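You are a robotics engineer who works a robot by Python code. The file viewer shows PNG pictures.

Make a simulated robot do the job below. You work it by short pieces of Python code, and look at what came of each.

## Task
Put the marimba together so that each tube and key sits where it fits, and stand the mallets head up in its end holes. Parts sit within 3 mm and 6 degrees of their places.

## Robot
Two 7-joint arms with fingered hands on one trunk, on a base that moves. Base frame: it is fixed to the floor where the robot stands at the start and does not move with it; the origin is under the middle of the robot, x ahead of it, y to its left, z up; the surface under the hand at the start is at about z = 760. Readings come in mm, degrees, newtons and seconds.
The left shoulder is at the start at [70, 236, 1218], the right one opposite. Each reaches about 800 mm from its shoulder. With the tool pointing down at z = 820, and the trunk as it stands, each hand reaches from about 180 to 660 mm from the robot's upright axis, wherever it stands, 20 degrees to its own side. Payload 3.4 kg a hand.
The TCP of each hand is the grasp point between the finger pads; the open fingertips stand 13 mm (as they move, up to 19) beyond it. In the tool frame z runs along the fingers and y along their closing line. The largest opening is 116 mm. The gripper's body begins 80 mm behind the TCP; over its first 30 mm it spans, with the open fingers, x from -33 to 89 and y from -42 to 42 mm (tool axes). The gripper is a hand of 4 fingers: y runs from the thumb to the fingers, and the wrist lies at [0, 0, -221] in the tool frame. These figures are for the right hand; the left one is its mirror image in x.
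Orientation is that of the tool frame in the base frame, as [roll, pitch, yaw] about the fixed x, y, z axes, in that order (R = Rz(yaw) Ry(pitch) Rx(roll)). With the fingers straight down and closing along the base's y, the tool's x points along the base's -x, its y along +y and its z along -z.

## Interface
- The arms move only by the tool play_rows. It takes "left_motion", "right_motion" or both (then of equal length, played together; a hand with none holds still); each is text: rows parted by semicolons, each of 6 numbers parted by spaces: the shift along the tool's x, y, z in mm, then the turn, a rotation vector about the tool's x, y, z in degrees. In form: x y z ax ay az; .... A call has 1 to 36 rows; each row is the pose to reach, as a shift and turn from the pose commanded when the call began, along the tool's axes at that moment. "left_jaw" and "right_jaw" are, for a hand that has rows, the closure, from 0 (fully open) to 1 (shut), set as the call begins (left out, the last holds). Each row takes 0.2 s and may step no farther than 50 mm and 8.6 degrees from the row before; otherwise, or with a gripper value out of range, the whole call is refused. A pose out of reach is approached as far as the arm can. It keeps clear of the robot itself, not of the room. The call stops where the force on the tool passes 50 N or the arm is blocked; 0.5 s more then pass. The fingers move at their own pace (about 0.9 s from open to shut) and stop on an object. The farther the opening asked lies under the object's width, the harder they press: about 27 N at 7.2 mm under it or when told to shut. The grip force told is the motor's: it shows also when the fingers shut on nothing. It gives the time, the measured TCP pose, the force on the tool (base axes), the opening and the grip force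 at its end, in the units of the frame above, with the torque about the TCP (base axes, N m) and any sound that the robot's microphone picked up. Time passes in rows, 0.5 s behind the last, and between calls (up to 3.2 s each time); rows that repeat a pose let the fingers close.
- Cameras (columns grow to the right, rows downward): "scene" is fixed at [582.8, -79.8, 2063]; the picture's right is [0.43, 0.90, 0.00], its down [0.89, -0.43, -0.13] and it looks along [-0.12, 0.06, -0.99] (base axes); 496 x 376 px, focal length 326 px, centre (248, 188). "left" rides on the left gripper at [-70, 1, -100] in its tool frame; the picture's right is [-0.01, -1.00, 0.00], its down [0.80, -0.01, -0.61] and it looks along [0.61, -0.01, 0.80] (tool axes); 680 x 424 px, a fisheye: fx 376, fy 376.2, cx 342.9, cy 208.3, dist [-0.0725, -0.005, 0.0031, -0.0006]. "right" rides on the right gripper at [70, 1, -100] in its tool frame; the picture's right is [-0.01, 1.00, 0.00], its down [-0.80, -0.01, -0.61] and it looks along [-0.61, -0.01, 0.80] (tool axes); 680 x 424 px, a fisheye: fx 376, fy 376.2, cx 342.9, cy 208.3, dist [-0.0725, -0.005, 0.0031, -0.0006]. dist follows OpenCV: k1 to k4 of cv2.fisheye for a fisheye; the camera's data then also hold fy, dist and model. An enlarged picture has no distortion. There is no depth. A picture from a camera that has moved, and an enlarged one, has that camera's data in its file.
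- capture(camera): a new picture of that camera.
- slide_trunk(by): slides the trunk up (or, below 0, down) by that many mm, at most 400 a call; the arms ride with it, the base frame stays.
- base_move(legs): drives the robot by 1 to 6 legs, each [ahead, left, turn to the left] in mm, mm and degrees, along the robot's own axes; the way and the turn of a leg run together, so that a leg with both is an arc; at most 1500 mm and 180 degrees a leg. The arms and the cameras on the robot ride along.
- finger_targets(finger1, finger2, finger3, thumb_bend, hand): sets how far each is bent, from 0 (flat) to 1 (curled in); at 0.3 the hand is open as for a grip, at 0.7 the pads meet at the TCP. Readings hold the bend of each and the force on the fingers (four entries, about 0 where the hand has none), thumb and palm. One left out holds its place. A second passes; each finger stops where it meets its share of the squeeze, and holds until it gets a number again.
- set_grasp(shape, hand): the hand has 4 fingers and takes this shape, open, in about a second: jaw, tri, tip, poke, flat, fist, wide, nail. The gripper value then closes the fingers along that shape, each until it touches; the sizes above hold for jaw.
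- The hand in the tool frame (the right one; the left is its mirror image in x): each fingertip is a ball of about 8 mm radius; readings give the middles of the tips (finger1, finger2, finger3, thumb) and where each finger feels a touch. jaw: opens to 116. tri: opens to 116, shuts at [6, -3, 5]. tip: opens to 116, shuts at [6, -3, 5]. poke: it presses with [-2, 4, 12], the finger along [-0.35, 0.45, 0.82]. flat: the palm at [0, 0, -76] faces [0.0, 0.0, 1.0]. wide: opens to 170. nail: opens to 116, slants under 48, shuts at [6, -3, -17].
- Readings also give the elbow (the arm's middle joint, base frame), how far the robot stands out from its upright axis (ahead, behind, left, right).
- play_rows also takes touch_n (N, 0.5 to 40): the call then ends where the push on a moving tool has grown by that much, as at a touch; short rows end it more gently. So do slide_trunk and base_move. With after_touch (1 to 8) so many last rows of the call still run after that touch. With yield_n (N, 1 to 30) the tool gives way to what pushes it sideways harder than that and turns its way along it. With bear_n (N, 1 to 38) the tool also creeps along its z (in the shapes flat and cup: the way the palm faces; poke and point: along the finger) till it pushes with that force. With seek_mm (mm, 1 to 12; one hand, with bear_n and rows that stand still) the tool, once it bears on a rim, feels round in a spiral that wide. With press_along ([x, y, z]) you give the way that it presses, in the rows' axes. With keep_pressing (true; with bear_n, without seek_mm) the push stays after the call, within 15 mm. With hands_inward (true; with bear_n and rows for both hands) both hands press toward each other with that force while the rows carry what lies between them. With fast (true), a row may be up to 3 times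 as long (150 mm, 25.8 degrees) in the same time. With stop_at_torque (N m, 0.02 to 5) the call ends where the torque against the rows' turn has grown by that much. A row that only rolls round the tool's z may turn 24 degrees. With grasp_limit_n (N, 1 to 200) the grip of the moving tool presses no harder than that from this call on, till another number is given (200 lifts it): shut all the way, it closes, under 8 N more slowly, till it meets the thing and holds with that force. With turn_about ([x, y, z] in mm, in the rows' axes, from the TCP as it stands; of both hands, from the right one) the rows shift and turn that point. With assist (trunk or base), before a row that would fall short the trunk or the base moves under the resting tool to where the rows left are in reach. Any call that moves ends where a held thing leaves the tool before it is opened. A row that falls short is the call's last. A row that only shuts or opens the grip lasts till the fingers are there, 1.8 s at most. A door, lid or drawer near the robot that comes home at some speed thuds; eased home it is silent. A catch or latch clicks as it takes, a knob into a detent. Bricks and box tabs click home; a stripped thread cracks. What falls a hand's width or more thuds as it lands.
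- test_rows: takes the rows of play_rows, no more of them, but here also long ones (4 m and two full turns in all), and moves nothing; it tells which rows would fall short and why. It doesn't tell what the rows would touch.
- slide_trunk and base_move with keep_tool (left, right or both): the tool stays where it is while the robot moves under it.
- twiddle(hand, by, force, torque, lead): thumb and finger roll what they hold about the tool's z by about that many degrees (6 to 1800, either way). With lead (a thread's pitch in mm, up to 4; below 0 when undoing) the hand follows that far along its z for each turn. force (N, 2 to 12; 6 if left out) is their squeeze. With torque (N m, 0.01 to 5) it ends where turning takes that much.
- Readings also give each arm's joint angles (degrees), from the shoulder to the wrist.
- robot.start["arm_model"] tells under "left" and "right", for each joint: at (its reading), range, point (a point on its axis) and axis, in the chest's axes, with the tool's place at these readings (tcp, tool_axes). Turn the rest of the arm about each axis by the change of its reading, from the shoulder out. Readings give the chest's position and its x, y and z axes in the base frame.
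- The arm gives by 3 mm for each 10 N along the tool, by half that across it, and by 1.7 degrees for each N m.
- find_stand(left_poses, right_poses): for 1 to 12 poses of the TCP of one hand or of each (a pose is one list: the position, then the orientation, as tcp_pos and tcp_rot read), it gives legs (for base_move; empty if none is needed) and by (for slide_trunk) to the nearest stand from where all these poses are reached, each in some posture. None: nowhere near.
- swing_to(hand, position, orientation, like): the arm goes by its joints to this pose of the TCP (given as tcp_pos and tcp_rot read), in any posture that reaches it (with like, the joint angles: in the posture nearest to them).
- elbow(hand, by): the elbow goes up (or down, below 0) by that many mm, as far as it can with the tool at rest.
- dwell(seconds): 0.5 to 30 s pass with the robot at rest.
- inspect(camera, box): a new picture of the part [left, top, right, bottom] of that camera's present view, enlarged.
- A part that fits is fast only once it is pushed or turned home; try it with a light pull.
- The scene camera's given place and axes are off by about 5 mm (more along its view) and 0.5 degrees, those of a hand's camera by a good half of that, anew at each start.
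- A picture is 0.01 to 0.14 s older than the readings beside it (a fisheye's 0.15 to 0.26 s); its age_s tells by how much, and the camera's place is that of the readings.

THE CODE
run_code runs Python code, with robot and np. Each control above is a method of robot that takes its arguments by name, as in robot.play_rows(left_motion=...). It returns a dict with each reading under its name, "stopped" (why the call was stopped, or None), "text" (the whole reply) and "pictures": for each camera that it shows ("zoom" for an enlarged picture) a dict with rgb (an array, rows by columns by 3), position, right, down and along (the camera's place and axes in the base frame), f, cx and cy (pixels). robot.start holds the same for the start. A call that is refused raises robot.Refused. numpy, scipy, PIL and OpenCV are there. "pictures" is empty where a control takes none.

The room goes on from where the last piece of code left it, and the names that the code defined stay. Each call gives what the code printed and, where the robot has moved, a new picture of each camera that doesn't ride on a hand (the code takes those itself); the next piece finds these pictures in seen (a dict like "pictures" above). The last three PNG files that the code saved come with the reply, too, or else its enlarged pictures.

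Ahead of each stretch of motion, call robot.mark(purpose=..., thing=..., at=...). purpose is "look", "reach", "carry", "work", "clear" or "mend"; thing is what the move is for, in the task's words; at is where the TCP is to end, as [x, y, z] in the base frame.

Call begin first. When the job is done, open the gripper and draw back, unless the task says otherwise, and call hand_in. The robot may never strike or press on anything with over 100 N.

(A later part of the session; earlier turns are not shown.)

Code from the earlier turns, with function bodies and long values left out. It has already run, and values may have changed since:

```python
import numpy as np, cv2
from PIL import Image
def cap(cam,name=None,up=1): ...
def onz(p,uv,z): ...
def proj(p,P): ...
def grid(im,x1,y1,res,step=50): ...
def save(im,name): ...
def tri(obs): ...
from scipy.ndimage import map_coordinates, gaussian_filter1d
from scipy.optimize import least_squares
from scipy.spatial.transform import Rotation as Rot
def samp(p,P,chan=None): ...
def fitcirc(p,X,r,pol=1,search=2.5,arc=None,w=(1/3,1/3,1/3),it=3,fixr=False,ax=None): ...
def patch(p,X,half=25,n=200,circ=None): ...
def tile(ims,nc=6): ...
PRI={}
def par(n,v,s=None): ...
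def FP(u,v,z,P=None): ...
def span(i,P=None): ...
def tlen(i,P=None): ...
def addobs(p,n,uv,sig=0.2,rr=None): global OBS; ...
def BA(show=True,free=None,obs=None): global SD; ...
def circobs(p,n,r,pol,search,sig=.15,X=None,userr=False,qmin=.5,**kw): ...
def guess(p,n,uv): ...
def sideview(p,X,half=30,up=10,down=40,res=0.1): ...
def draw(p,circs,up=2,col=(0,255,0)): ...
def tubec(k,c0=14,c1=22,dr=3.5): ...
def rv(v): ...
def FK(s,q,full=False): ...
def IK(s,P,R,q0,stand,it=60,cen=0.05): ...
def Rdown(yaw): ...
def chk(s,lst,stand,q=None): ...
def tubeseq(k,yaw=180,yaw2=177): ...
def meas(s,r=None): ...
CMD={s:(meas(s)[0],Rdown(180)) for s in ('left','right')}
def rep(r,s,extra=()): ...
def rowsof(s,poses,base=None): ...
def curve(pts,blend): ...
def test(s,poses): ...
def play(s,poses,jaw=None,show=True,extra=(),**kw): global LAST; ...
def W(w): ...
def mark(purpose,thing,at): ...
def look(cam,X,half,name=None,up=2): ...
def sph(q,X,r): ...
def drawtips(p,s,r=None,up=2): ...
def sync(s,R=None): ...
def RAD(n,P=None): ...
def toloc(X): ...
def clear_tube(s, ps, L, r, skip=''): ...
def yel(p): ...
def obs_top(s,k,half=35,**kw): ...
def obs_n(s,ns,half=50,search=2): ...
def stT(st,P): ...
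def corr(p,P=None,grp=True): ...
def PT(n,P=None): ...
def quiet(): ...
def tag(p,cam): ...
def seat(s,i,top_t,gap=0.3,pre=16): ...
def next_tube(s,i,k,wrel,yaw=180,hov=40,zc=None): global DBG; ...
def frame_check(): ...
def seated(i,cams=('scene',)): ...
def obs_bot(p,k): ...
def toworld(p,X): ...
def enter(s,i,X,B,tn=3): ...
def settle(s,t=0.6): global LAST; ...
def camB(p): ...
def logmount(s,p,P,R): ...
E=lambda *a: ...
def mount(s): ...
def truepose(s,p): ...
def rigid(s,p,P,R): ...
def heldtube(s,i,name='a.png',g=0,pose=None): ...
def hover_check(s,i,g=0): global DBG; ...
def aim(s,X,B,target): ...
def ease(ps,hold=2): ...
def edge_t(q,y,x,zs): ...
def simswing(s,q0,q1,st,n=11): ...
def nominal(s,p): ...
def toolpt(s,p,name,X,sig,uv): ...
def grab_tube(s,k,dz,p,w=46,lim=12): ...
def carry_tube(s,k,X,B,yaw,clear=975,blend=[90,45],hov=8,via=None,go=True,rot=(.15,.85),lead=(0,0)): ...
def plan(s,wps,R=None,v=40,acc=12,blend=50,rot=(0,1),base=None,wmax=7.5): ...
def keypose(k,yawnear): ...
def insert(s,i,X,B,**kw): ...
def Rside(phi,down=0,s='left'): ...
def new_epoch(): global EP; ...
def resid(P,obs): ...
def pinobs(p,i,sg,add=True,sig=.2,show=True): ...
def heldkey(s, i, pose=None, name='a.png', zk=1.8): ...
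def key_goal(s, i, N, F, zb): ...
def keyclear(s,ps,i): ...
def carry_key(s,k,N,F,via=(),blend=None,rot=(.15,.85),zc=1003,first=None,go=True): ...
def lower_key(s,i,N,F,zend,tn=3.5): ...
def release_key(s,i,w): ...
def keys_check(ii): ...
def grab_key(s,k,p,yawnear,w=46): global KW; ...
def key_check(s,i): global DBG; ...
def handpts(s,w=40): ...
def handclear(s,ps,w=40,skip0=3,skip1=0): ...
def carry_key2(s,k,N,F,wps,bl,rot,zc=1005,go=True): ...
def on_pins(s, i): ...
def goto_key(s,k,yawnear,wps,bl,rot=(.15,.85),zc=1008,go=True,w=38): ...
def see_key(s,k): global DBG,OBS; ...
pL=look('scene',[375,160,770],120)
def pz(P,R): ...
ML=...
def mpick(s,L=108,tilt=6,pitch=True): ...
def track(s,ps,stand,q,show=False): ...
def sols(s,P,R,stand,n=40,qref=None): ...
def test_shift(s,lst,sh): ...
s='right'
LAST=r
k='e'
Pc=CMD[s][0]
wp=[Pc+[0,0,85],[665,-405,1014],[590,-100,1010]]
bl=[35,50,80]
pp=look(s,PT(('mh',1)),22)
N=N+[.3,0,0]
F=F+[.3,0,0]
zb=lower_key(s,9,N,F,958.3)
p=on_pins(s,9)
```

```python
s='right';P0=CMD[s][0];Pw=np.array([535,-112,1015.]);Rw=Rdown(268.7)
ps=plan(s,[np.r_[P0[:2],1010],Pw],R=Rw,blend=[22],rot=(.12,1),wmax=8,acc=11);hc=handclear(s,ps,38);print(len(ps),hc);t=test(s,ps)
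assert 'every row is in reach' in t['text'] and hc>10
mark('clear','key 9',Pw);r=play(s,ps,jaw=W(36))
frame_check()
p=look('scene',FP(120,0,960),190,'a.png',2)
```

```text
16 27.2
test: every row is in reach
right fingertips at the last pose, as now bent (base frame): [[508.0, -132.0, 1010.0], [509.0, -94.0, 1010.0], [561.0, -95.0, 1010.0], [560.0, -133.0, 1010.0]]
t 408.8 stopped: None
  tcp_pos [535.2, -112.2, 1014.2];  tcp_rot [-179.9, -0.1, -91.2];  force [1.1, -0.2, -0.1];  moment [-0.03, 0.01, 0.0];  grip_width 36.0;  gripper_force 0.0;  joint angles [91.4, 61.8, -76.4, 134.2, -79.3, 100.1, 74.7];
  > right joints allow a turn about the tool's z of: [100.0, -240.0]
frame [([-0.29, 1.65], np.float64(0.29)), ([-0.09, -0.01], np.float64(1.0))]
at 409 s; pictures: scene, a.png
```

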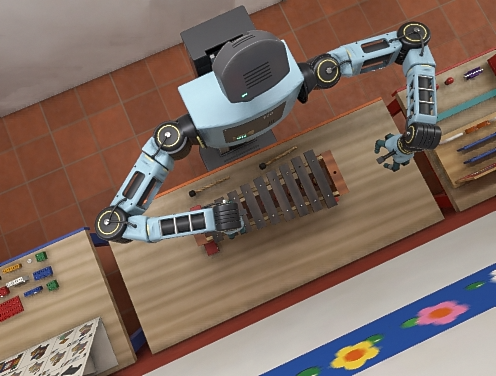

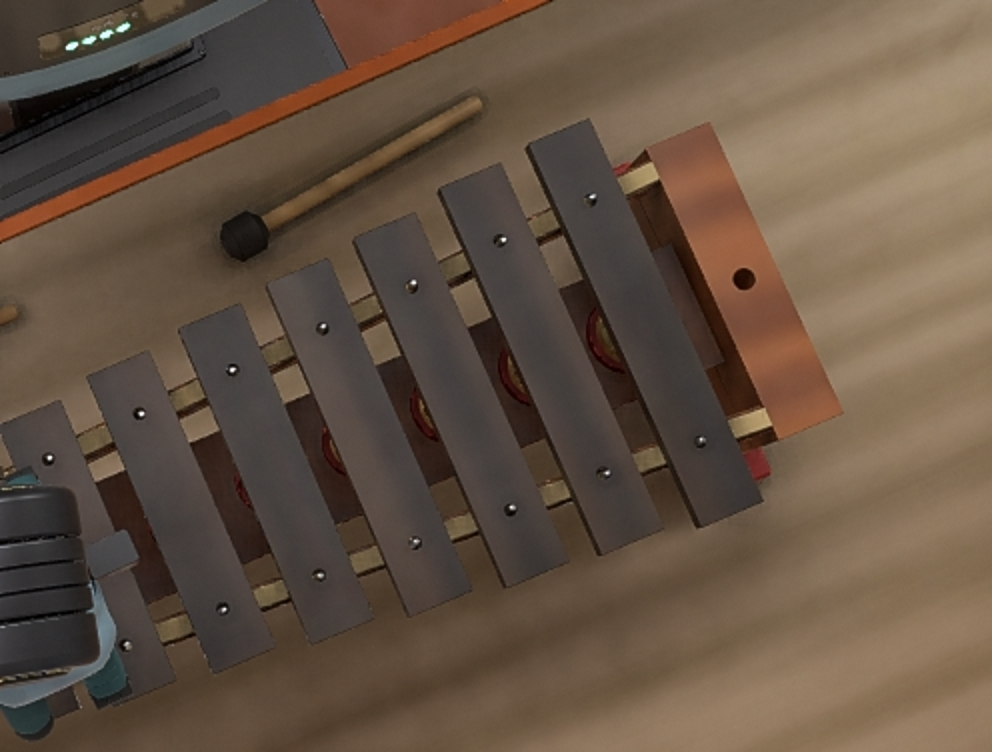

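```python
def mpick(s,L=108,tilt=4,pf=.5):
    Ft,Hd=ML[s];d0=(Hd-Ft)/np.linalg.norm(Hd-Ft);d=d0*[1,1,pf];d/=np.linalg.norm(d)
    x=d if s=='right' else -d
    z=np.array([np.sin(np.radians(tilt)),0,-np.cos(np.radians(tilt))]);z=z-x*(z@x);z/=np.linalg.norm(z)
    return Ft+L*d0-5*z,np.array([x,np.cross(z,x),z]).T
sh=np.array([-190,-52,0.]);s='left';P,R=mpick(s);print(P.round(1))
b=(CMD[s][0]+sh,CMD[s][1])
ps=ease(plan(s,[[352,150,900],P-R[:,2]*60,P-R[:,2]*20],R=R,blend=[70,25],base=b,acc=11))
print(len(ps),track(s,ps,(6,20,0,1159),np.array(LAST['left_joint angles'])))
test_shift(s,ps+[(P,R)],sh)
```

```text
[376.4 137.6 775.8]
17 (array([  70.75755294,   44.3648533 ,  -97.7326916 ,  119.9673192 ,
       -116.64501086,   77.23056849,  -95.90356776]), 10, 7, np.float64(0.0))
[-190.  -52.    0.] every row is in reach
at 409 s; pictures: scene
```

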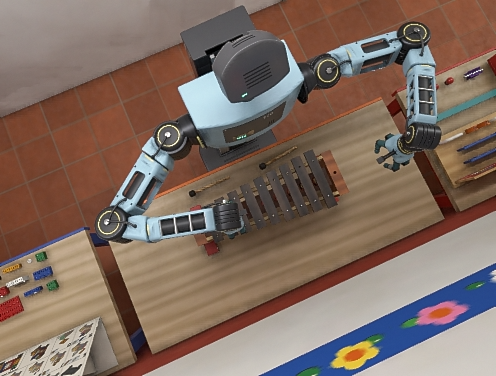

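```python
def boxes():
    B=[(50*(i-5),17.2,(132+10*(i-1))/2+1,949,967) for i in range(1,10)]
    B+=[(258,20,92,760,948),(-258,20,66,760,948),(0,240,75,900,950),(0,240,35,790,930),(258,25,118,760,778),(-258,25,118,760,778)]
    return B
def wdist(C,extra=()):
    u,v=toloc(C);z=C[...,2];d=np.full(z.shape,999.)
    for u0,hu,hv,z0,z1 in list(boxes())+list(extra):
        d=np.minimum(d,np.sqrt(np.maximum(np.abs(u-u0)-hu,0)**2+np.maximum(np.abs(v)-hv,0)**2+np.maximum(np.maximum(z-z1,z0-z),0)**2))
    return d
def hull(s,w):
    a=np.radians(np.arange(0,360,30));o=[handpts(s,w)]
    for z,rr in ((-140,45),(-165,45),(-185,48),(-205,58),(-221,60),(-240,58)): o.append(np.c_[rr*np.cos(a),rr*np.sin(a),np.full(12,z)])
    return np.vstack(o)
def hclear(s,ps,w=30,base=None,pts=None):
    hp=hull(s,w) if pts is None else pts;al=[base or CMD[s]]+ps;out=[]
    for (P0,R0),(P1,R1) in zip(al[:-1],al[1:]):
        out.append(min(wdist(P0+(P1-P0)*f+hp@(R0 if f<.6 else R1).T).min() for f in (0,.33,.66,1)))
    return np.round(out).astype(int)
mark('reach','left mallet',P)
r=robot.base_move(legs=[[-190,-52,0]]);LAST=r;print(r['stopped'],r['robot x, y, heading'],r['left_tcp_pos'],r['right_tcp_pos'],r['chest position'])
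for h in ('left','right'): sync(h,meas(h)[1])
ps=ease(plan(s,[[352,150,900],P-R[:,2]*60,P-R[:,2]*20],R=R,blend=[70,25],acc=11));hc=hclear(s,ps+[(P,R)],34);print(hc);t=test(s,ps)
assert not r['stopped'] and hc.min()>=12 and 'every row is in reach' in t['text']
r=play(s,ps,jaw=W(26),extra=('fingertips',))
p=cap(s,'a.png',1.5)
```

```text
None [6.9, 21.6, -0.1] [378.2, 388.0, 1011.8] [347.3, -164.3, 1014.0] [12.3, 23.1, 1168.5]
[80 68 54 45 18 16 13 14 17 28 25 25 25 26 27 27 27 23]
test: every row is in reach
left fingertips at the last pose, as now bent (base frame): [[401.0, 119.0, 795.0], [398.0, 157.0, 794.0], [346.0, 153.0, 790.0], [348.0, 116.0, 791.0]]
t 414.0 stopped: None
  tcp_pos [371.8, 137.0, 796.3];  tcp_rot [175.9, 1.2, 94.6];  force [-0.2, 0.0, 1.2];  moment [-0.01, 0.0, 0.0];  grip_width 26.8;  gripper_force 0.0;  joint angles [51.1, 43.7, -79.4, 120.4, -126.2, 87.2, -101.0];  fingertips [[-18.7, 21.1, 5.4], [18.8, 21.1, 4.4], [18.6, -21.4, 4.2], [-17.7, -21.4, 4.5]];
  > left joints allow a turn about the tool's z of: [80.0, -310.0]
at 414 s; pictures: scene, a.png
```

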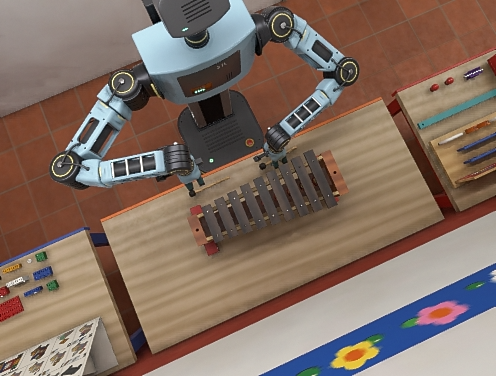

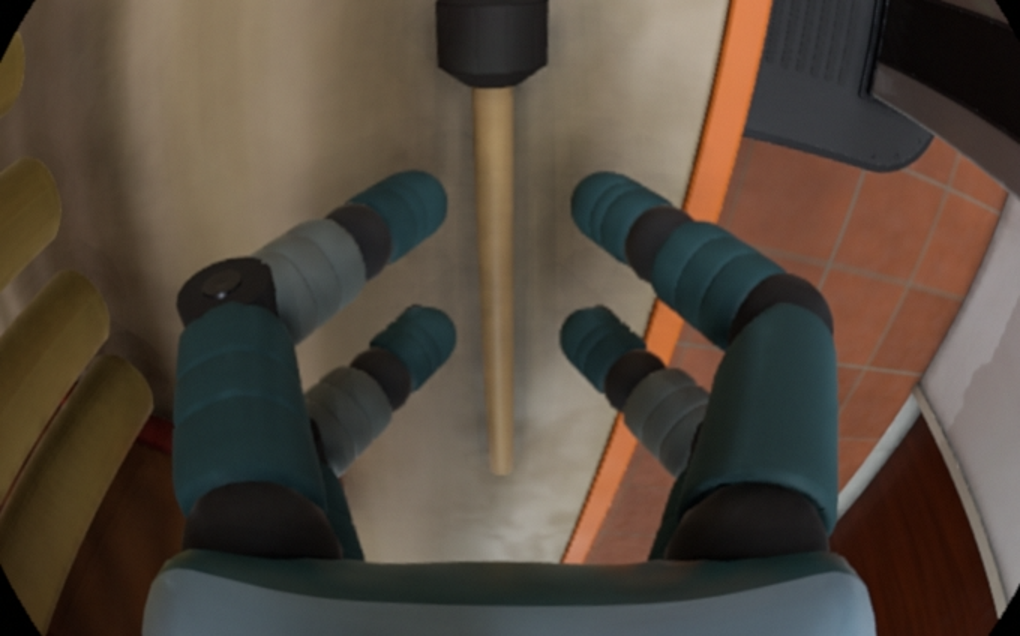

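```python
def shaft_edges(q,A,d,Ls,half=9.,show=None):
    # lateral place and width of the shaft at stations Ls along the line A+L*d (q: camera in the same frame)
    out=[];ims=[]
    for L in Ls:
        X=A+L*d;e=np.cross(d,X-q['position']);e/=np.linalg.norm(e);v=np.arange(-half,half,.04)
        c=np.nanmean([samp(q,X+u*d+v[:,None]*e) for u in (-1.5,-.75,0,.75,1.5)],0)
        y=(c[:,0]-c[:,2])/(c.sum(1)+1e-6);g=np.nan_to_num(gaussian_filter1d(y,4,order=1))
        best=None
        n=len(v);w0,w1=int(8.5/.04),int(11.5/.04)
        sc=np.array([[g[i]-g[i+w] if i+w<n else -9 for w in range(w0,w1)] for i in range(n)]);i,j=np.unravel_index(sc.argmax(),sc.shape)
        out.append((L,(v[i]+v[i+j+w0])/2,v[i+j+w0]-v[i],sc.max()*1e3,X+e*(v[i]+v[i+j+w0])/2))
    return out
def strip(q,A,d,L0,L1,half=16,res=.2):
    Ls=np.arange(L0,L1,res);X=A+Ls[:,None]*d;e=np.cross(d,X-q['position']);e/=np.linalg.norm(e,axis=1)[:,None];v=np.arange(-half,half,res)
    return np.nan_to_num(samp(q,X[None]+v[:,None,None]*e[None])).clip(0,255).astype(np.uint8)
Ft,Hd=ML[s];d=(Hd-Ft)/np.linalg.norm(Hd-Ft)
p=look(s,Ft+d*100,75);q=corr(p);logmount(s,p,*meas(s))
E=shaft_edges(q,Ft,d,np.arange(10,146,12))
for e in E: print(np.round(e[:4],2),e[4].round(2))
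Pt,Rt=truepose(s,p);print(Pt.round(2),(Pt-CMD[s][0]).round(2))
Image.fromarray(np.vstack([strip(q,Ft,d,-15,185),strip(corr(pL),Ft,d,-15,185)])).save('a.png')
```

```text
[10.   -0.    9.76  6.61] [369.08 235.04 765.99]
[22.    0.08  9.68  7.67] [370.1  223.1  766.59]
[34.    0.1   9.88  8.12] [371.06 211.15 767.19]
[46.    0.18  9.8   9.48] [372.08 199.21 767.78]
[58.    0.26  9.64  8.07] [373.09 187.27 768.38]
[70.    0.46  9.48  7.34] [374.23 175.34 769.  ]
[82.    0.48  9.28  7.83] [375.19 163.39 769.59]
[94.    0.54  9.64  8.22] [376.19 151.45 770.19]
[106.     0.62   9.48   8.39] [377.2  139.51 770.79]
[118.     0.62   9.32   7.19] [378.14 127.56 771.38]
[130.     0.76   9.68   8.45] [379.22 115.62 771.98]
[142.     0.58  10.04  10.88] [379.98 103.66 772.56]
[371.62 137.69 795.89] [-3.34 -0.25  0.14]
at 414 s; pictures: a.png
```

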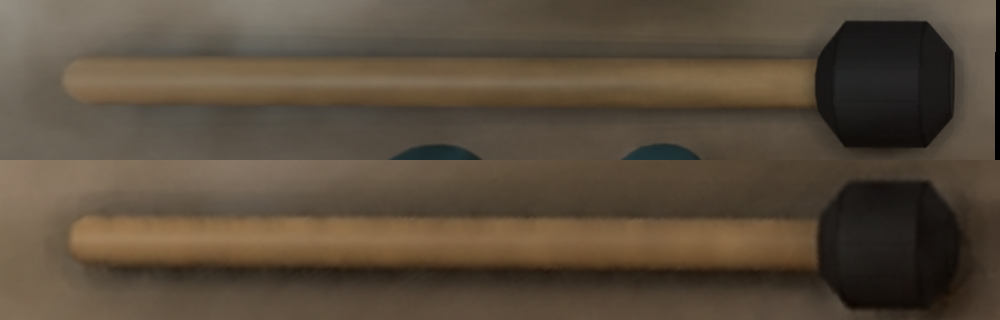

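```python
ML['left']=(Ft+[-.05,0,0],Hd+[.85,0,0])
def grab_mallet(s,p,name):
    G,Rg=mpick(s);P,R=truepose(s,p);Pc,Rc=CMD[s];Ra=Rg@R.T@Rc;Pa=G+(Pc-P);h0=P[2]-G[2];up=-Rg[:,2]
    zs=[z for z in (h0-4,h0-9,h0-14) if z>4.5]+[3,1.5,.5,-.3]
    mark('reach',name,G);r=play(s,[(Pa+up*z,Ra) for z in zs],touch_n=2.2,show=False);e=meas(s)[0]-G;print('at',e.round(2),r['stopped'],r[s+'_force'],r[s+'_finger forces'])
    return r,G,Rg
r,G,Rg=grab_mallet(s,p,'left mallet')
p2=look(s,G,75);Ft,Hd=ML[s];d=(Hd-Ft)/np.linalg.norm(Hd-Ft);Pt,Rt=truepose(s,p2)
E=shaft_edges(corr(p2),Ft,d,[20,50,80,110,140])
for e in E: print(np.round(e[:4],2),(Rt.T@(e[4]-Pt)).round(2))
print(r[s+'_fingertips'])
Image.fromarray(p2['rgb']).save('a.png')
```

```text
at [ 1.87 -0.8   0.2 ] None [-0.5, 1.0, 0.6] [0.0, 0.0, 0.0, 0.1, 0.0, 0.0]
[20.    0.52  9.84  7.58] [88.68 -1.37  8.79]
[50.    0.56  9.6   9.1 ] [58.69 -1.11  7.91]
[80.    0.58  9.64  8.74] [28.7  -0.86  7.04]
[110.     0.64   9.52   7.  ] [-1.28 -0.57  6.16]
[140.     0.56   9.84   7.8 ] [-31.27  -0.42   5.28]
[[-18.7, 21.1, 5.4], [18.8, 21.1, 4.4], [18.6, -21.4, 4.2], [-17.7, -21.4, 4.5]]
at 416 s; pictures: scene, a.png
```

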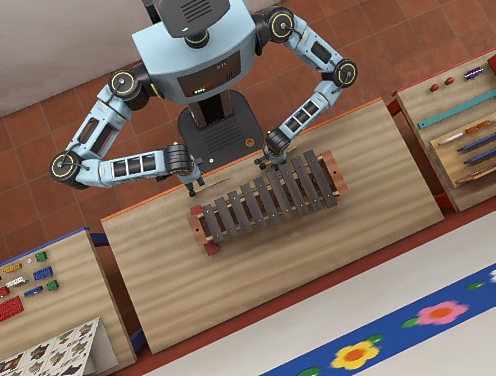

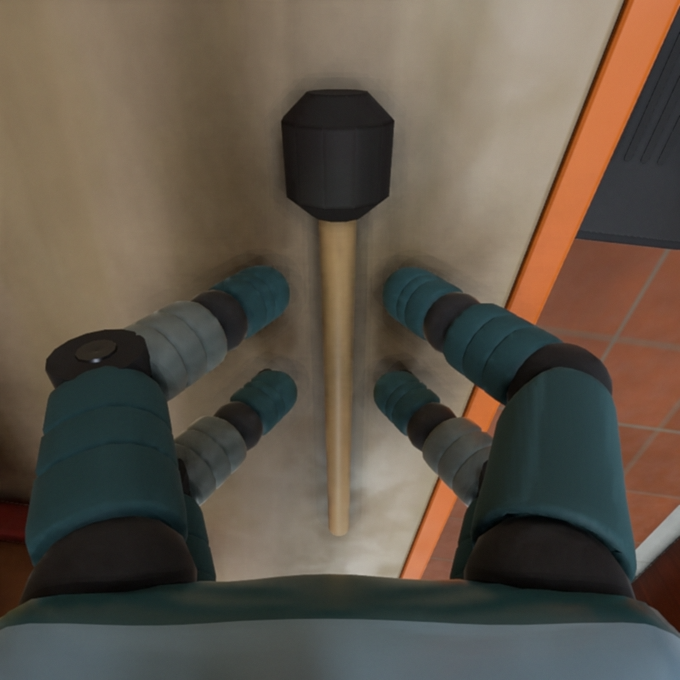

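```python
Pc,Rc=CMD[s]
r=play(s,[(Pc+Rc[:,2]*.9,Rc)]*5,jaw=1.0,grasp_limit_n=12,extra=('fingertips','finger forces'));print(r.get(s+'_touch'))
p2=look(s,G,75);Pt,Rt=truepose(s,p2)
E=shaft_edges(corr(p2),Ft,d,[15,30,50,70,108,143])
for e in E: print(np.round(e[:4],2),(Rt.T@(e[4]-Pt)).round(2))
Image.fromarray(p2['rgb']).save('a.png')
```

```text
t 417.7 stopped: None
  tcp_pos [380.0, 136.2, 775.7];  tcp_rot [175.9, 1.1, 94.6];  force [0.0, 0.1, 0.0];  moment [0.04, 0.02, 0.01];  grip_width 4.8;  gripper_force 12.0;  joint angles [50.0, 42.5, -80.7, 116.6, -128.0, 84.5, -102.4];  fingertips [[-18.9, 10.5, 5.1], [19.3, 11.0, 4.1], [19.1, -8.7, 3.9], [-17.8, -9.0, 4.2]];  finger forces [11.5, 10.6, 10.2, 0.1, 11.7, 0.0];
  > left joints allow a turn about the tool's z of: [80.0, -310.0]
[[-19.0, 6.4, 4.5], [17.9, 5.9, 5.3], [18.7, -3.7, 5.5], [-18.2, -4.1, 5.1]]
[15.    2.62  9.88  6.25] [93.25  0.17  7.23]
[30.    2.7   9.96  6.34] [78.26  0.36  6.8 ]
[50.    2.6   9.76  8.51] [58.26  0.39  6.23]
[70.    2.66 10.12  7.5 ] [38.27  0.59  5.66]
[108.     3.32  10.16   4.47] [0.29 1.51 4.57]
[143.     3.12  10.24   8.39] [-34.69   1.55   3.57]
at 418 s; pictures: scene, a.png
```

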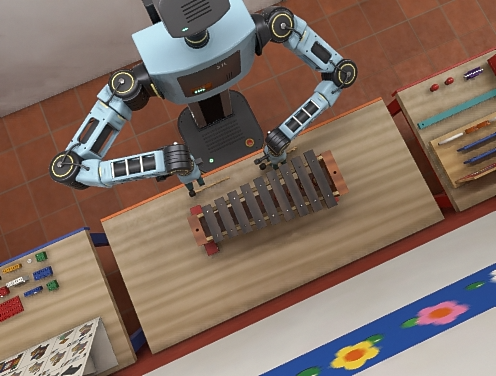

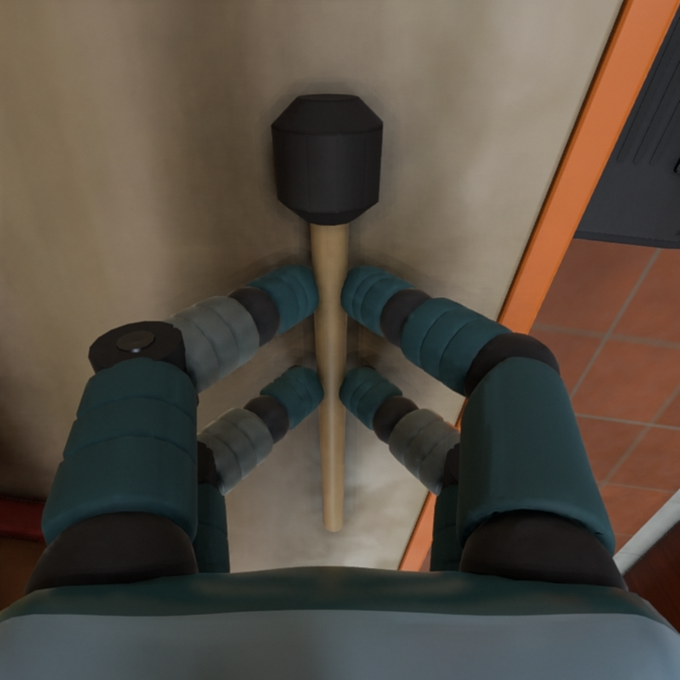

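```python
HELD={'left':(np.array([108.3,.05,7.65]),np.array([-53.7,1.75,3.0]))}
qh=rigid(s,look(s,Pt+Rt@HELD[s][0],16),np.zeros(3),np.eye(3));qh2=rigid(s,look(s,Pt+Rt@HELD[s][1],24),np.zeros(3),np.eye(3));REF={s:(qh,qh2)}
def mgoal(s,phi,h,held=None):
    Ft,Hd=held or HELD[s];ax=(Hd-Ft)/np.linalg.norm(Hd-Ft);zt=np.array([0,0,1.]);zt=zt-ax*(zt@ax);zt/=np.linalg.norm(zt)
    A=np.array([ax,np.cross(zt,ax),zt]).T;up=np.array([0,0,1.]);f=np.array([np.cos(np.radians(phi)),np.sin(np.radians(phi)),0])
    R=np.array([up,np.cross(f,up),f]).T@A.T
    return PT(('mh',1 if s=='left' else -1))+[0,0,h]-R@Ft,R
def stand_now():
    c=LAST['chest position'];return (c[0],c[1],LAST['robot x, y, heading'][2],c[2])
def FKw(s,q,stand):
    x,y,hd,zc=stand;Rc=rv([0,0,np.radians(hd)]);p,Q=FK(s,q,True)[:2];return Rc@p+[x,y,zc],Rc@Q
def mpts(s):
    Ft,Hd=HELD[s];return np.array([Ft+(Hd-Ft)*f for f in np.linspace(0,1.08,12)])
stn=stand_now();qA=np.array(LAST[s+'_joint angles']);print(stn,FKw(s,qA,stn)[0].round(1),meas(s)[0])
PB=np.array([345,150,930.]);qB,e,m,el=IK(s,PB,CMD[s][1],qA,stn,cen=0);print(qB.round(),e,m,el.round())
for phi in (-20,-30,-35):
    PC,RC=mgoal(s,phi,50)
    for q0 in ([50,80,-80,115,-100,-30,-100],[30,80,-55,115,-110,-20,-100]):
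        qC,e,m,el=IK(s,PC,RC,np.array(q0,float),stn,cen=0);print(phi,qC.round(),round(e,1),round(m),el.round())
```

```text
(7.4, 21.5, -0.1, 1171.0) [376.8 136.5 778.4] [380.  136.2 775.7]
[  61.   48.  -67.  135. -106.  102.  -95.] 2.842170943040401e-14 9.017006519509806 [ 258.  444. 1084.]
-20 [  56.   94.  -69.  135.  -30.  -24. -156.] 0.0 9 [  86.  532. 1176.]
-20 [  30.   96.  -44.  135.  -34.  -25. -151.] 0.0 9 [  89.  532. 1188.]
-30 [  58.   96.  -71.  128.  -75.  -11. -111.] 0.0 16 [  81.  533. 1179.]
-30 [  32.   97.  -47.  128.  -77.  -14. -107.] 0.0 16 [  85.  532. 1194.]
-35 [  57.   95.  -70.  124. -119.  -11.  -67.] 0.0 20 [  83.  533. 1178.]
-35 [  33.   97.  -47.  124. -113.  -14.  -72.] 0.0 20 [  86.  532. 1191.]
at 418 s; pictures: 1033_zoom.png, 1035_zoom.png
```

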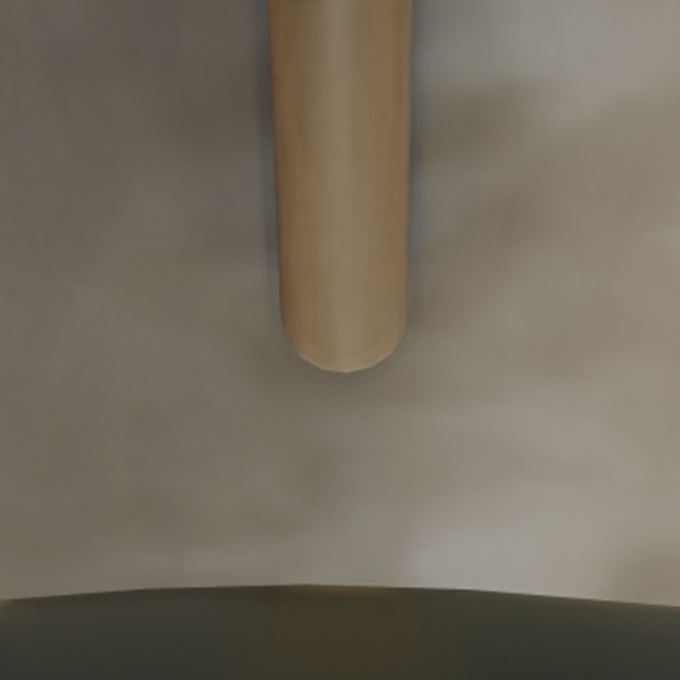

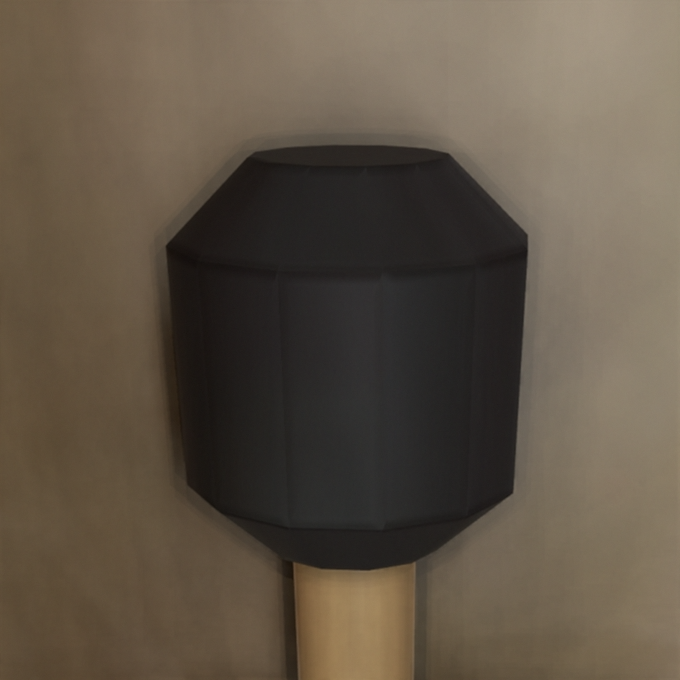

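```python
def swing_path(s,q0,q1,stn,n=24,show=True):
    ps=[FKw(s,q0+(q1-q0)*f,stn) for f in np.linspace(0,1,n+1)];mp=mpts(s);hp=hull(s,10)
    dm=[wdist(P+mp@R.T).min() for P,R in ps];dh=[wdist(P+hp@R.T).min() for P,R in ps]
    if show:
        for (P,R),a,b in list(zip(ps,dm,dh))[::2]: print(P.round(),'foot',(P+R@HELD[s][0]).round(),'head',(P+R@HELD[s][1]).round(),int(a),int(b))
    return min(dm),min(dh)
for PB in ([345,150,930.],[350,175,990.]):
    qB,e,m,el=IK(s,np.array(PB),CMD[s][1],qA,stn,cen=0);print(qB.round(),e,m)
    PC,RC=mgoal(s,-31,35);qC,e,m,el=IK(s,PC,RC,np.array([50,85,-70,122,-90,-20,-100.]),stn,cen=0);print(qC.round())
    swing_path(s,qB,qC,stn)
```

```text
[  61.   48.  -67.  135. -106.  102.  -95.] 2.842170943040401e-14 9.017006519509806
[  52.   95.  -68.  127.  -86.  -13. -101.]
[345. 150. 930.] foot [337. 258. 919.] head [351.  97. 929.] 84 42
[352. 138. 924.] foot [338. 243. 900.] head [361.  86. 930.] 75 33
[361. 128. 923.] foot [342. 228. 885.] head [373.  77. 935.] 60 23
[374. 121. 926.] foot [350. 214. 875.] head [389.  73. 945.] 43 11
[390. 118. 932.] foot [361. 201. 869.] head [407.  73. 957.] 24 4
[409. 119. 942.] foot [376. 192. 869.] head [428.  79. 973.] 9 0
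[430. 125. 955.] foot [396. 186. 873.] head [450.  91. 992.] 0 0
[451. 136. 972.] foot [418. 186. 881.] head [ 472.  108. 1013.] 0 0
[473. 154. 991.] foot [443. 191. 893.] head [ 493.  132. 1036.] 0 0
[ 494.  178. 1013.] foot [469. 203. 910.] head [ 512.  162. 1061.] 0 13
[ 512.  207. 1037.] foot [494. 222. 930.] head [ 526.  197. 1087.] 0 37
[ 526.  242. 1063.] foot [518. 247. 955.] head [ 536.  237. 1116.] 4 65
[ 534.  280. 1091.] foot [539. 279. 983.] head [ 539.  279. 1145.] 34 95
[ 68.  52. -59. 135. -94. 107. -97.] 1.0634429903501374e-13 8.370878858636175
[  52.   95.  -68.  127.  -86.  -13. -101.]
[350. 175. 990.] foot [342. 283. 979.] head [356. 122. 989.] 78 57
[358. 159. 981.] foot [344. 264. 956.] head [367. 107. 987.] 69 48
[369. 146. 977.] foot [350. 245. 937.] head [381.  95. 990.] 58 37
[383. 136. 977.] foot [358. 227. 924.] head [397.  88. 997.] 45 24
[399. 130. 979.] foot [371. 212. 915.] head [ 417.   86. 1006.] 32 10
[418. 129. 986.] foot [386. 200. 910.] head [ 438.   90. 1018.] 18 5
[439. 133. 994.] foot [406. 193. 910.] head [ 459.  100. 1032.] 4 7
[ 460.  144. 1006.] foot [428. 191. 913.] head [ 481.  117. 1047.] 0 7
[ 481.  161. 1019.] foot [451. 196. 920.] head [ 500.  140. 1065.] 0 19
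[ 500.  183. 1034.] foot [476. 207. 931.] head [ 517.  168. 1083.] 0 35
[ 516.  211. 1052.] foot [499. 225. 945.] head [ 530.  202. 1103.] 0 53
[ 528.  244. 1071.] foot [521. 249. 962.] head [ 537.  239. 1123.] 9 73
[ 534.  280. 1091.] foot [539. 279. 983.] head [ 539.  279. 1145.] 34 95
at 418 s; pictures: none, as the robot has not moved
```

```python
from scipy.interpolate import PchipInterpolator, BSpline
def bsp(ctrl,n=600,k=3):
    c=np.array(ctrl,float);m=len(c);kn=np.r_[[0]*k,np.linspace(0,1,m-k+1),[1]*k];return BSpline(kn,c,k)(np.linspace(0,1,n))
def Rpt(s,psi,th,roll=0): return rv([0,0,np.radians(psi)])@rv([0,np.radians(90-th),0])@Rside(0,0,s)@rv([0,0,np.radians(roll)])
def rows_from(Ps,Rs,v=38,wmax=7.5,acc=.22):
    dp=np.linalg.norm(np.diff(Ps,axis=0),axis=1)/v;dr=np.degrees((Rot.from_matrix(Rs[:-1]).inv()*Rot.from_matrix(Rs[1:])).magnitude())/wmax
    c=np.r_[0,np.cumsum((dp**4+dr**4)**.25)]
    for n in range(2,200):
        st=np.minimum(np.minimum(np.arange(1,n+1)-.4,np.arange(n,0,-1)-.4)*acc,1)
        if st.sum()>=c[-1]: break
    idx=np.interp(np.cumsum(st)/st.sum()*c[-1],c,np.arange(len(c)));out=[]
    for x in idx:
        i=min(int(x),len(c)-2);f=x-i;out.append((Ps[i]+(Ps[i+1]-Ps[i])*f,Rs[i]@rv(Rot.from_matrix(Rs[i].T@Rs[i+1]).as_rotvec()*f)))
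    return out
def turn_path(s,start,end,ctrl,**kw):
    # ctrl rows: wrist x,y,z, azimuth, pitch from down, roll; the first and last wrist places are taken from start and end
    ctrl=np.array(ctrl,float);C=bsp(ctrl);t=np.linspace(0,1,len(C));Rs=np.array([Rpt(s,*c[3:]) for c in C])
    w0=Rot.from_matrix(Rs[0].T@start[1]).as_rotvec();w1=Rot.from_matrix(Rs[-1].T@end[1]).as_rotvec()
    a=np.clip(1-(t-.1)/.3,0,1);b=np.clip((t-.5)/.3,0,1);Rs=np.array([R@rv(w0*x+w1*y) for R,x,y in zip(Rs,a,b)])
    Ps=C[:,:3]+221*Rs[:,:,2];Ps=Ps+a[:,None]*(start[0]-Ps[0])+b[:,None]*(end[0]-Ps[-1]);print('end gaps',np.degrees(w0).round(1),np.degrees(w1).round(1))
    return rows_from(Ps,Rs,**kw)
def wrist(P,R): return P-221*R[:,2]
PD,RD=mgoal(s,-31,7);WA=wrist(*CMD[s]);WD=wrist(PD,RD);print(WA.round(),WD.round())
ctrl=[[*WA,-85.4,0,0],[*(WA+[-3,0,30]),-85.4,0,0],[335,170,1090,-78,0,0],[315,300,1150,-48,15,0],[325,390,1170,-31,52,0],[*(WD+[0,0,85]),-31,90,0],[*(WD+[0,0,40]),-31,90,0],[*WD,-31,90,0]]
ps=turn_path(s,CMD[s],(PD,RD),ctrl);print(len(ps))
hc=hclear(s,ps,10);mc=hclear(s,ps,pts=mpts(s));q=qA
for (P,R),a,b in zip(ps,hc,mc):
    q,e,m,el=IK(s,P,R,q,stn,it=25,cen=0);print(P.round(),'foot',(P+R@HELD[s][0]).round(),a,b,q.round().astype(int),round(e,1))
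t=test(s,ps)
```

```text
[365. 143. 995.] [ 345.  394. 1070.]
end gaps [-3.9 -1.6 -0.2] [0.  1.6 0.6]
23
[380. 138. 779.] foot [371. 246. 769.] 19 50 [  50   43  -80  116 -127   84 -103] 0.0
[378. 139. 792.] foot [368. 247. 782.] 20 51 [  51   44  -79  118 -126   86 -102] 0.0
[372. 145. 813.] foot [360. 252. 802.] 23 53 [  52   46  -78  122 -124   88 -100] 0.0
[363. 156. 837.] foot [345. 263. 825.] 24 64 [  53   49  -75  127 -120   90  -96] 0.0
[352. 174. 864.] foot [323. 278. 849.] 33 88 [  53   55  -71  132 -116   91  -92] 0.0
[346. 193. 885.] foot [307. 293. 866.] 36 83 [  53   62  -67  137 -111   89  -88] 0.0
[346. 210. 902.] foot [297. 304. 877.] 31 65 [  52   70  -63  139 -107   84  -86] 0.0
[352. 225. 918.] foot [295. 311. 885.] 27 44 [  51   77  -59  141 -102   78  -85] 0.0
[364. 238. 933.] foot [300. 316. 891.] 24 26 [ 51  84 -57 141 -99  71 -84] 0.0
[381. 248. 947.] foot [314. 318. 897.] 14 7 [ 51  89 -56 140 -96  64 -84] 0.0
[400. 257. 963.] foot [334. 318. 903.] 2 7 [ 51  93 -55 139 -94  56 -85] 0.0
[421. 265. 980.] foot [356. 318. 910.] 5 11 [ 51  96 -55 138 -93  49 -85] 0.0
[441. 272. 998.] foot [381. 317. 920.] 19 22 [ 52  98 -56 137 -92  42 -85] 0.0
[ 461.  277. 1017.] foot [407. 315. 931.] 21 25 [ 53 100 -56 135 -92  35 -86] 0.0
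[ 480.  281. 1037.] foot [433. 312. 944.] 31 13 [ 53 100 -57 134 -92  29 -85] 0.0
[ 496.  283. 1059.] foot [459. 307. 960.] 47 5 [ 54 100 -58 133 -93  22 -85] 0.0
[ 510.  283. 1081.] foot [483. 300. 977.] 66 12 [ 54 100 -59 131 -95  15 -83] 0.0
[ 522.  282. 1101.] foot [506. 293. 994.] 86 29 [  55   99  -61  130 -103    7  -77] 0.0
[ 530.  281. 1117.] foot [ 527.  284. 1008.] 106 46 [  91   97  -97  129 -125    3  -59] 0.0
[ 534.  280. 1103.] foot [538. 280. 995.] 108 47 [ 142  101 -147  128 -131    1  -61] 24.6
[ 534.  280. 1082.] foot [539. 279. 973.] 86 25 [ 145  104 -147  127 -131   -1  -66] 81.8
[ 534.  280. 1068.] foot [539. 279. 960.] 73 12 [ 144  105 -147  127 -120   -2  -80] 100.1
[ 534.  280. 1063.] foot [539. 279. 955.] 69 7 [ 128   95 -147  125  -93  -12 -101] 0.2
test: every row is in reach
left fingertips at the last pose, as now bent (base frame): [[541.0, 284.0, 1084.0], [540.0, 286.0, 1046.0], [530.0, 269.0, 1046.0], [530.0, 268.0, 1083.0]]
at 418 s; pictures: scene
```

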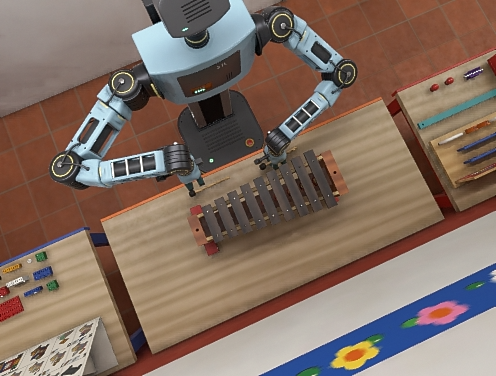

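```python
UP=95;st3=(stn[0],stn[1],stn[2],stn[3]+UP);S0=(CMD[s][0]+[0,0,UP],CMD[s][1]);WA=wrist(*S0)
print('lift',hclear(s,[(CMD[s][0]+[0,0,z],CMD[s][1]) for z in range(10,UP+1,10)],10))
def left_path(S0):
    WA=wrist(*S0)
    ctrl=[[*WA,-85.4,0,0],[338,185,1160,-78,0,0],[335,270,1245,-56,12,0],[338,350,1250,-36,42,0],[345,390,1185,-31,75,0],[*(WD+[0,0,52]),-31,90,0],[*(WD+[0,0,22]),-31,90,0],[*WD,-31,90,0]]
    return ease(turn_path(s,S0,(PD,RD),ctrl))
ps=left_path(S0);print(len(ps))
hc=hclear(s,ps,10,base=S0);mc=hclear(s,ps,pts=mpts(s),base=S0);q=qA
for (P,R),a,b in zip(ps,hc,mc):
    q,e,m,el=IK(s,P,R,q,st3,it=25,cen=0);print(P.round(),'foot',(P+R@HELD[s][0]).round(),a,b,q.round().astype(int),round(e,1))
test_shift(s,ps,np.array([0,0,UP]))
```

```text
lift [19 20 19 19 17 17 17 17 14]
end gaps [-3.9 -1.6 -0.2] [0.  1.6 0.6]
26
[379. 140. 873.] foot [370. 248. 863.] 14 71 [  50   43  -80  116 -127   84 -103] 0.0
[375. 147. 884.] foot [364. 254. 873.] 15 70 [  50   45  -79  119 -126   85 -101] 0.0
[370. 157. 901.] foot [354. 264. 889.] 18 70 [  51   48  -78  123 -124   86  -99] 0.0
[364. 171. 924.] foot [342. 277. 911.] 18 58 [  51   53  -75  127 -121   87  -96] 0.0
[361. 188. 953.] foot [330. 290. 935.] 18 49 [  52   59  -71  132 -117   87  -93] 0.0
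[362. 202. 978.] foot [321. 300. 955.] 30 45 [  52   65  -66  135 -112   85  -90] 0.0
[ 369.  213. 1000.] foot [319. 305. 969.] 38 48 [  52   71  -62  137 -107   81  -88] 0.0
[ 379.  222. 1018.] foot [323. 306. 979.] 42 53 [  52   76  -59  138 -104   76  -86] 0.0
[ 394.  230. 1034.] foot [333. 306. 986.] 50 64 [  52   80  -57  137 -101   70  -85] 0.0
[ 410.  236. 1048.] foot [347. 304. 991.] 59 71 [ 52  84 -56 137 -99  63 -84] 0.0
[ 429.  243. 1060.] foot [366. 301. 994.] 62 70 [ 51  88 -55 136 -99  55 -83] 0.0
[ 448.  248. 1071.] foot [388. 298. 996.] 70 66 [ 50  90 -56 135 -99  46 -83] 0.0
[ 467.  254. 1082.] foot [412. 296. 998.] 76 61 [  49   92  -57  134 -100   38  -82] 0.0
[ 485.  260. 1092.] foot [ 437.  294. 1001.] 85 52 [  48   93  -58  132 -103   29  -80] 0.0
[ 502.  265. 1102.] foot [ 462.  291. 1004.] 95 53 [  47   94  -60  131 -108   19  -76] 0.0
[ 515.  271. 1111.] foot [ 486.  290. 1008.] 104 56 [  47   94  -63  129 -121   10  -66] 0.0
[ 526.  275. 1117.] foot [ 508.  287. 1011.] 113 60 [  99   93 -117  127 -164    4  -26] 2.8
[ 532.  279. 1117.] foot [ 526.  284. 1009.] 120 61 [ 141  105 -147  128 -164    1  -37] 139.1
[ 534.  280. 1102.] foot [537. 280. 994.] 107 46 [ 146  113 -147  126 -154   -4  -56] 177.9
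[ 534.  280. 1081.] foot [539. 279. 973.] 86 25 [ 144  113 -147  125 -133   -9  -80] 203.5
[ 534.  280. 1068.] foot [539. 279. 960.] 73 12 [ 108   80 -147  115  -92  -36 -102] 0.0
[ 534.  280. 1065.] foot [539. 279. 957.] 70 9 [ 107   79 -147  115  -92  -37 -102] 0.0
[ 534.  280. 1064.] foot [539. 279. 956.] 69 8 [ 107   79 -147  115  -92  -37 -102] 0.0
[ 534.  280. 1063.] foot [539. 279. 955.] 69 7 [ 107   79 -147  115  -92  -37 -102] 0.0
[ 534.  280. 1063.] foot [539. 279. 955.] 69 7 [ 107   79 -147  115  -92  -37 -102] 0.0
[ 534.  280. 1063.] foot [539. 279. 955.] 69 7 [ 107   79 -147  115  -92  -37 -102] 0.0
[ 0  0 95] every row is in reach
at 418 s; pictures: scene
```

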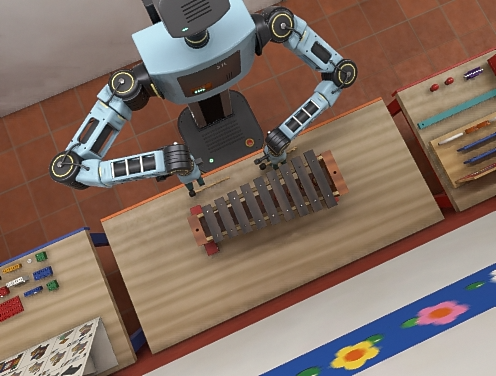

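```python
def fore(s,Wp,stand,J3):
    # forearm azimuth and elevation for a wrist place and a given third joint
    x,y,hd,zc=stand
    def f(v):
        q=np.array([v[0],v[1],J3,v[2],-90,0,0.]);P,R=FKw(s,q,stand);return P-221*R[:,2]-Wp
    v=least_squares(f,[50,85,125.]).x;P,R=FKw(s,np.array([v[0],v[1],J3,v[2],-90,0,0.]),stand)
    return np.degrees([np.arctan2(R[1,2],R[0,2]),np.arcsin(R[2,2])]).round(1),v.round()
for Wp in ([343,375,1190],[345,388,1170],[345,394,1140],[345,394,1070]):
    print(Wp,[fore(s,np.array(Wp),st3,j) for j in (-50,-65,-85)])
```

```text
[343, 375, 1190] [(array([-37.8, -14.7]), array([ 33.,  93., 129.])), (array([-37.6, -13.8]), array([ 49.,  93., 129.])), (array([-37.5, -12.9]), array([ 69.,  93., 129.]))]
[345, 388, 1170] [(array([-35.5, -18.2]), array([ 29.,  93., 126.])), (array([-35.4, -17.3]), array([ 45.,  93., 126.])), (array([-35.2, -16.5]), array([ 65.,  92., 126.]))]
[345, 394, 1140] [(array([-34.9, -21.6]), array([ 25.,  91., 123.])), (array([-34.9, -21.4]), array([ 40.,  91., 123.])), (array([-34.8, -21.1]), array([ 60.,  91., 123.]))]
[345, 394, 1070] [(array([-34.9, -26.1]), array([ 16.,  82., 115.])), (array([-35.7, -27.9]), array([ 30.,  83., 115.])), (array([-36.5, -29.8]), array([ 49.,  84., 115.]))]
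at 418 s; pictures: none, as the robot has not moved
```

```python
PSI=-33.3
PD,RD=mgoal(s,PSI,7);WD=wrist(PD,RD);print(WD.round(),fore(s,WD+[0,0,100],st3,-60))
def left_path(S0):
    WA=wrist(*S0)
    ctrl=[[*WA,-85.4,0,0],[338,185,1160,-78,0,0],[332,280,1240,-57,10,0],[340,385,1248,-36,36,0],[*(WD+[0,2,130]),PSI,66,0],[*(WD+[0,0,58]),PSI,90,0],[*(WD+[0,0,22]),PSI,90,0],[*WD,PSI,90,0]]
    return ease(turn_path(s,S0,(PD,RD),ctrl))
ps=left_path(S0);print(len(ps))
hc=hclear(s,ps,10,base=S0);mc=hclear(s,ps,pts=mpts(s),base=S0);q=qA
for (P,R),a,b in zip(ps,hc,mc):
    q,e,m,el=IK(s,P,R,q,st3,it=6,cen=0);print(P.round(),'foot',(P+R@HELD[s][0]).round(),a,b,q.round().astype(int),round(e,1),np.degrees(np.arctan2(R[1,2],R[0,2])).round(1),fore(s,wrist(P,R),st3,-60)[0])
test_shift(s,ps,np.array([0,0,UP]))
```

```text
[ 350.  402. 1070.] (array([-32.5, -18.2]), array([ 40.,  93., 124.]))
end gaps [-3.9 -1.6 -0.2] [0.  1.6 0.6]
26
[379. 140. 873.] foot [370. 248. 863.] 14 71 [  50   43  -80  116 -127   84 -103] 0.0 -17.1 [-63.1   7. ]
[375. 147. 884.] foot [364. 254. 873.] 15 70 [  50   45  -79  119 -126   85 -101] 0.0 -16.8 [-64.    7.5]
[370. 158. 901.] foot [354. 265. 890.] 18 70 [  51   49  -78  123 -124   86  -99] 0.0 -18.2 [-65.4   7.9]
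[364. 174. 924.] foot [342. 279. 911.] 18 58 [  51   53  -75  128 -121   87  -97] 0.0 -24.0 [-66.7   7.8]
[360. 193. 952.] foot [329. 296. 935.] 18 51 [  52   60  -71  133 -117   87  -94] 0.0 -33.6 [-66.8   6.4]
[360. 212. 977.] foot [319. 311. 955.] 32 46 [  52   67  -66  136 -111   84  -91] 0.0 -42.7 [-64.8   4.2]
[365. 229. 998.] foot [315. 322. 969.] 38 47 [  52   74  -63  137 -106   80  -90] 0.0 -46.8 [-60.8   1.8]
[ 375.  245. 1015.] foot [317. 330. 979.] 40 52 [  52   80  -60  137 -102   75  -89] 0.0 -47.2 [-55.7  -0.4]
[ 389.  259. 1029.] foot [326. 335. 985.] 49 63 [ 52  86 -58 137 -98  68 -89] 0.0 -45.6 [-50.3  -2.2]
[ 406.  271. 1042.] foot [340. 339. 988.] 61 71 [ 52  90 -57 135 -95  61 -90] 0.0 -43.2 [-45.2  -4. ]
[ 426.  281. 1053.] foot [360. 340. 990.] 74 79 [ 51  93 -58 133 -92  53 -91] 0.0 -40.8 [-40.7  -5.7]
[ 447.  289. 1063.] foot [383. 339. 991.] 75 80 [ 51  95 -58 131 -91  45 -92] 0.0 -38.6 [-37.2  -7.4]
[ 468.  293. 1073.] foot [410. 335. 992.] 79 66 [ 51  96 -60 130 -91  36 -93] 0.0 -36.4 [-34.8  -9.2]
[ 487.  294. 1084.] foot [437. 329. 994.] 88 52 [ 50  96 -61 128 -90  28 -94] 0.0 -35.0 [-33.3 -11.1]
[ 503.  292. 1093.] foot [463. 320. 997.] 95 49 [ 50  96 -63 127 -90  18 -95] 0.0 -34.1 [-32.4 -13.2]
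[ 517.  289. 1102.] foot [ 486.  310. 1000.] 102 50 [  49   95  -65  125  -88    9 -100] 0.0 -33.7 [-32.2 -15.5]
[ 526.  286. 1109.] foot [ 507.  299. 1003.] 109 53 [  50   93  -70  124  -90   -1 -100] 2.4 -33.4 [-32.3 -18. ]
[ 532.  283. 1112.] foot [ 525.  289. 1004.] 114 55 [  48   91  -72  122 -105  -11  -88] 0.0 -33.3 [-32.8 -20.8]
[ 534.  281. 1102.] foot [536. 281. 994.] 108 46 [  46   88  -75  119 -105  -21  -91] 0.0 -33.3 [-33.4 -23.8]
[ 534.  281. 1081.] foot [539. 279. 973.] 87 25 [  44   86  -77  115 -107  -26  -92] 0.0 -33.3 [-33.6 -26.1]
[ 534.  281. 1068.] foot [539. 279. 960.] 74 12 [  43   84  -77  114 -108  -27  -92] 0.0 -33.3 [-33.6 -27.2]
[ 534.  281. 1065.] foot [539. 279. 957.] 71 9 [  43   84  -78  113 -108  -28  -92] 0.0 -33.3 [-33.6 -27.4]
[ 534.  281. 1064.] foot [539. 279. 956.] 70 8 [  43   84  -78  113 -108  -28  -93] 0.0 -33.3 [-33.6 -27.5]
[ 534.  281. 1063.] foot [539. 279. 955.] 70 7 [  43   84  -78  113 -108  -28  -93] 0.0 -33.3 [-33.6 -27.5]
[ 534.  281. 1063.] foot [539. 279. 955.] 70 7 [  43   84  -78  113 -108  -28  -93] 0.0 -33.3 [-33.6 -27.6]
[ 534.  281. 1063.] foot [539. 279. 955.] 70 7 [  43   84  -78  113 -108  -28  -93] 0.0 -33.3 [-33.6 -27.6]
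[ 0  0 95] every row is in reach
at 418 s; pictures: scene
```

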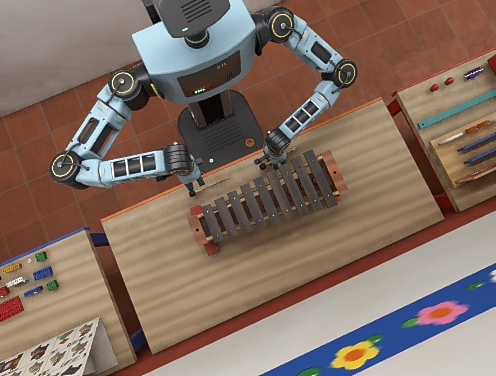

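```python
def slipcheck(s,name='a.png'):
    P,R=meas(s);O=np.zeros(3);I=np.eye(3);Ft,Hd=HELD[s];d=(Hd-Ft)/np.linalg.norm(Hd-Ft)
    a=rigid(s,look(s,P+R@Ft,16),O,I);b=rigid(s,look(s,P+R@Hd,24),O,I)
    im=np.vstack([np.hstack([strip(x,Ft,d,-10,15,10,.06),strip(y,Ft,d,140,185,16.65,.1)[:334]]) for x,y in (REF[s],(a,b))]);Image.fromarray(im).save(name);return a,b
mark('carry','left mallet',mgoal(s,PSI,-25)[0])
r=robot.slide_trunk(by=UP);LAST=r;print(r['stopped'],r['left_tcp_pos'],r['right_tcp_pos'],r['chest position'],r['left_finger forces'],r['left_force'],r['left_grip_width'])
for h in ('left','right'): sync(h,CMD[h][1])
try: slipcheck(s)
except Exception as e: print(e);cap(s,'a.png')
```

```text
None [377.0, 136.2, 869.1] [345.1, -165.7, 1108.0] [8.0, 20.2, 1263.8] [11.6, 10.4, 10.2, 0.1, 11.8, 0.1] [0.1, -0.1, -0.8] 4.8
all the input array dimensions except for the concatenation axis must match exactly, but along dimension 0, the array at index 0 has size 334 and the array at index 1 has size 333
at 419 s; pictures: scene, a.png
```

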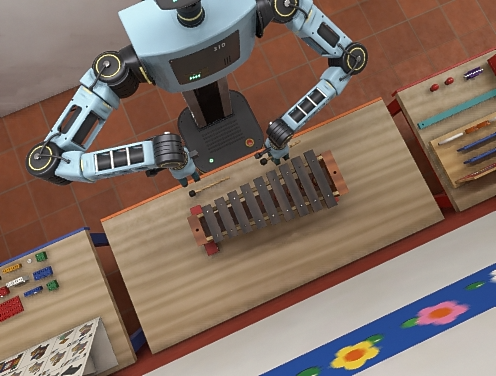

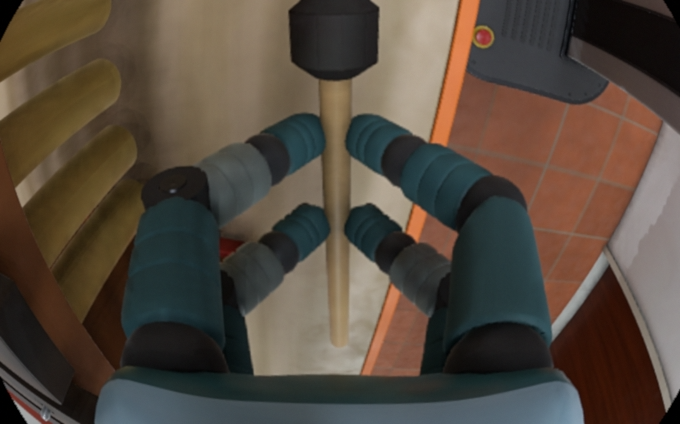

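```python
def slipcheck(s,name='a.png'):
    P,R=meas(s);O=np.zeros(3);I=np.eye(3);Ft,Hd=HELD[s];d=(Hd-Ft)/np.linalg.norm(Hd-Ft)
    a=rigid(s,look(s,P+R@Ft,16),O,I);b=rigid(s,look(s,P+R@Hd,24),O,I)
    im=np.vstack([np.hstack([strip(x,Ft,d,-10,15,10,.06)[:330],strip(y,Ft,d,140,185,16.65,.1)[:330]]) for x,y in (REF[s],(a,b))]);Image.fromarray(im).save(name);return a,b
a,b=slipcheck(s)
PD,RD=mgoal(s,PSI,9);WD=wrist(PD,RD)
ps=left_path(CMD[s]);hc=hclear(s,ps,10);mc=hclear(s,ps,pts=mpts(s));print(hc,mc);t=test(s,ps)
```

```text
end gaps [-3.9 -1.6 -0.2] [0.  1.6 0.6]
[ 17  18  20  19  19  33  38  40  49  61  74  76  79  88  96 104 110 116
 110  89  76  73  72  72  71  71] [74 73 72 59 51 46 47 52 63 71 79 80 67 53 50 51 54 57 48 27 14 11 10  9
  9  9]
test: every row is in reach
left fingertips at the last pose, as now bent (base frame): [[546.0, 285.0, 1087.0], [544.0, 287.0, 1049.0], [533.0, 270.0, 1049.0], [534.0, 269.0, 1086.0]]
at 419 s; pictures: scene, a.png
```

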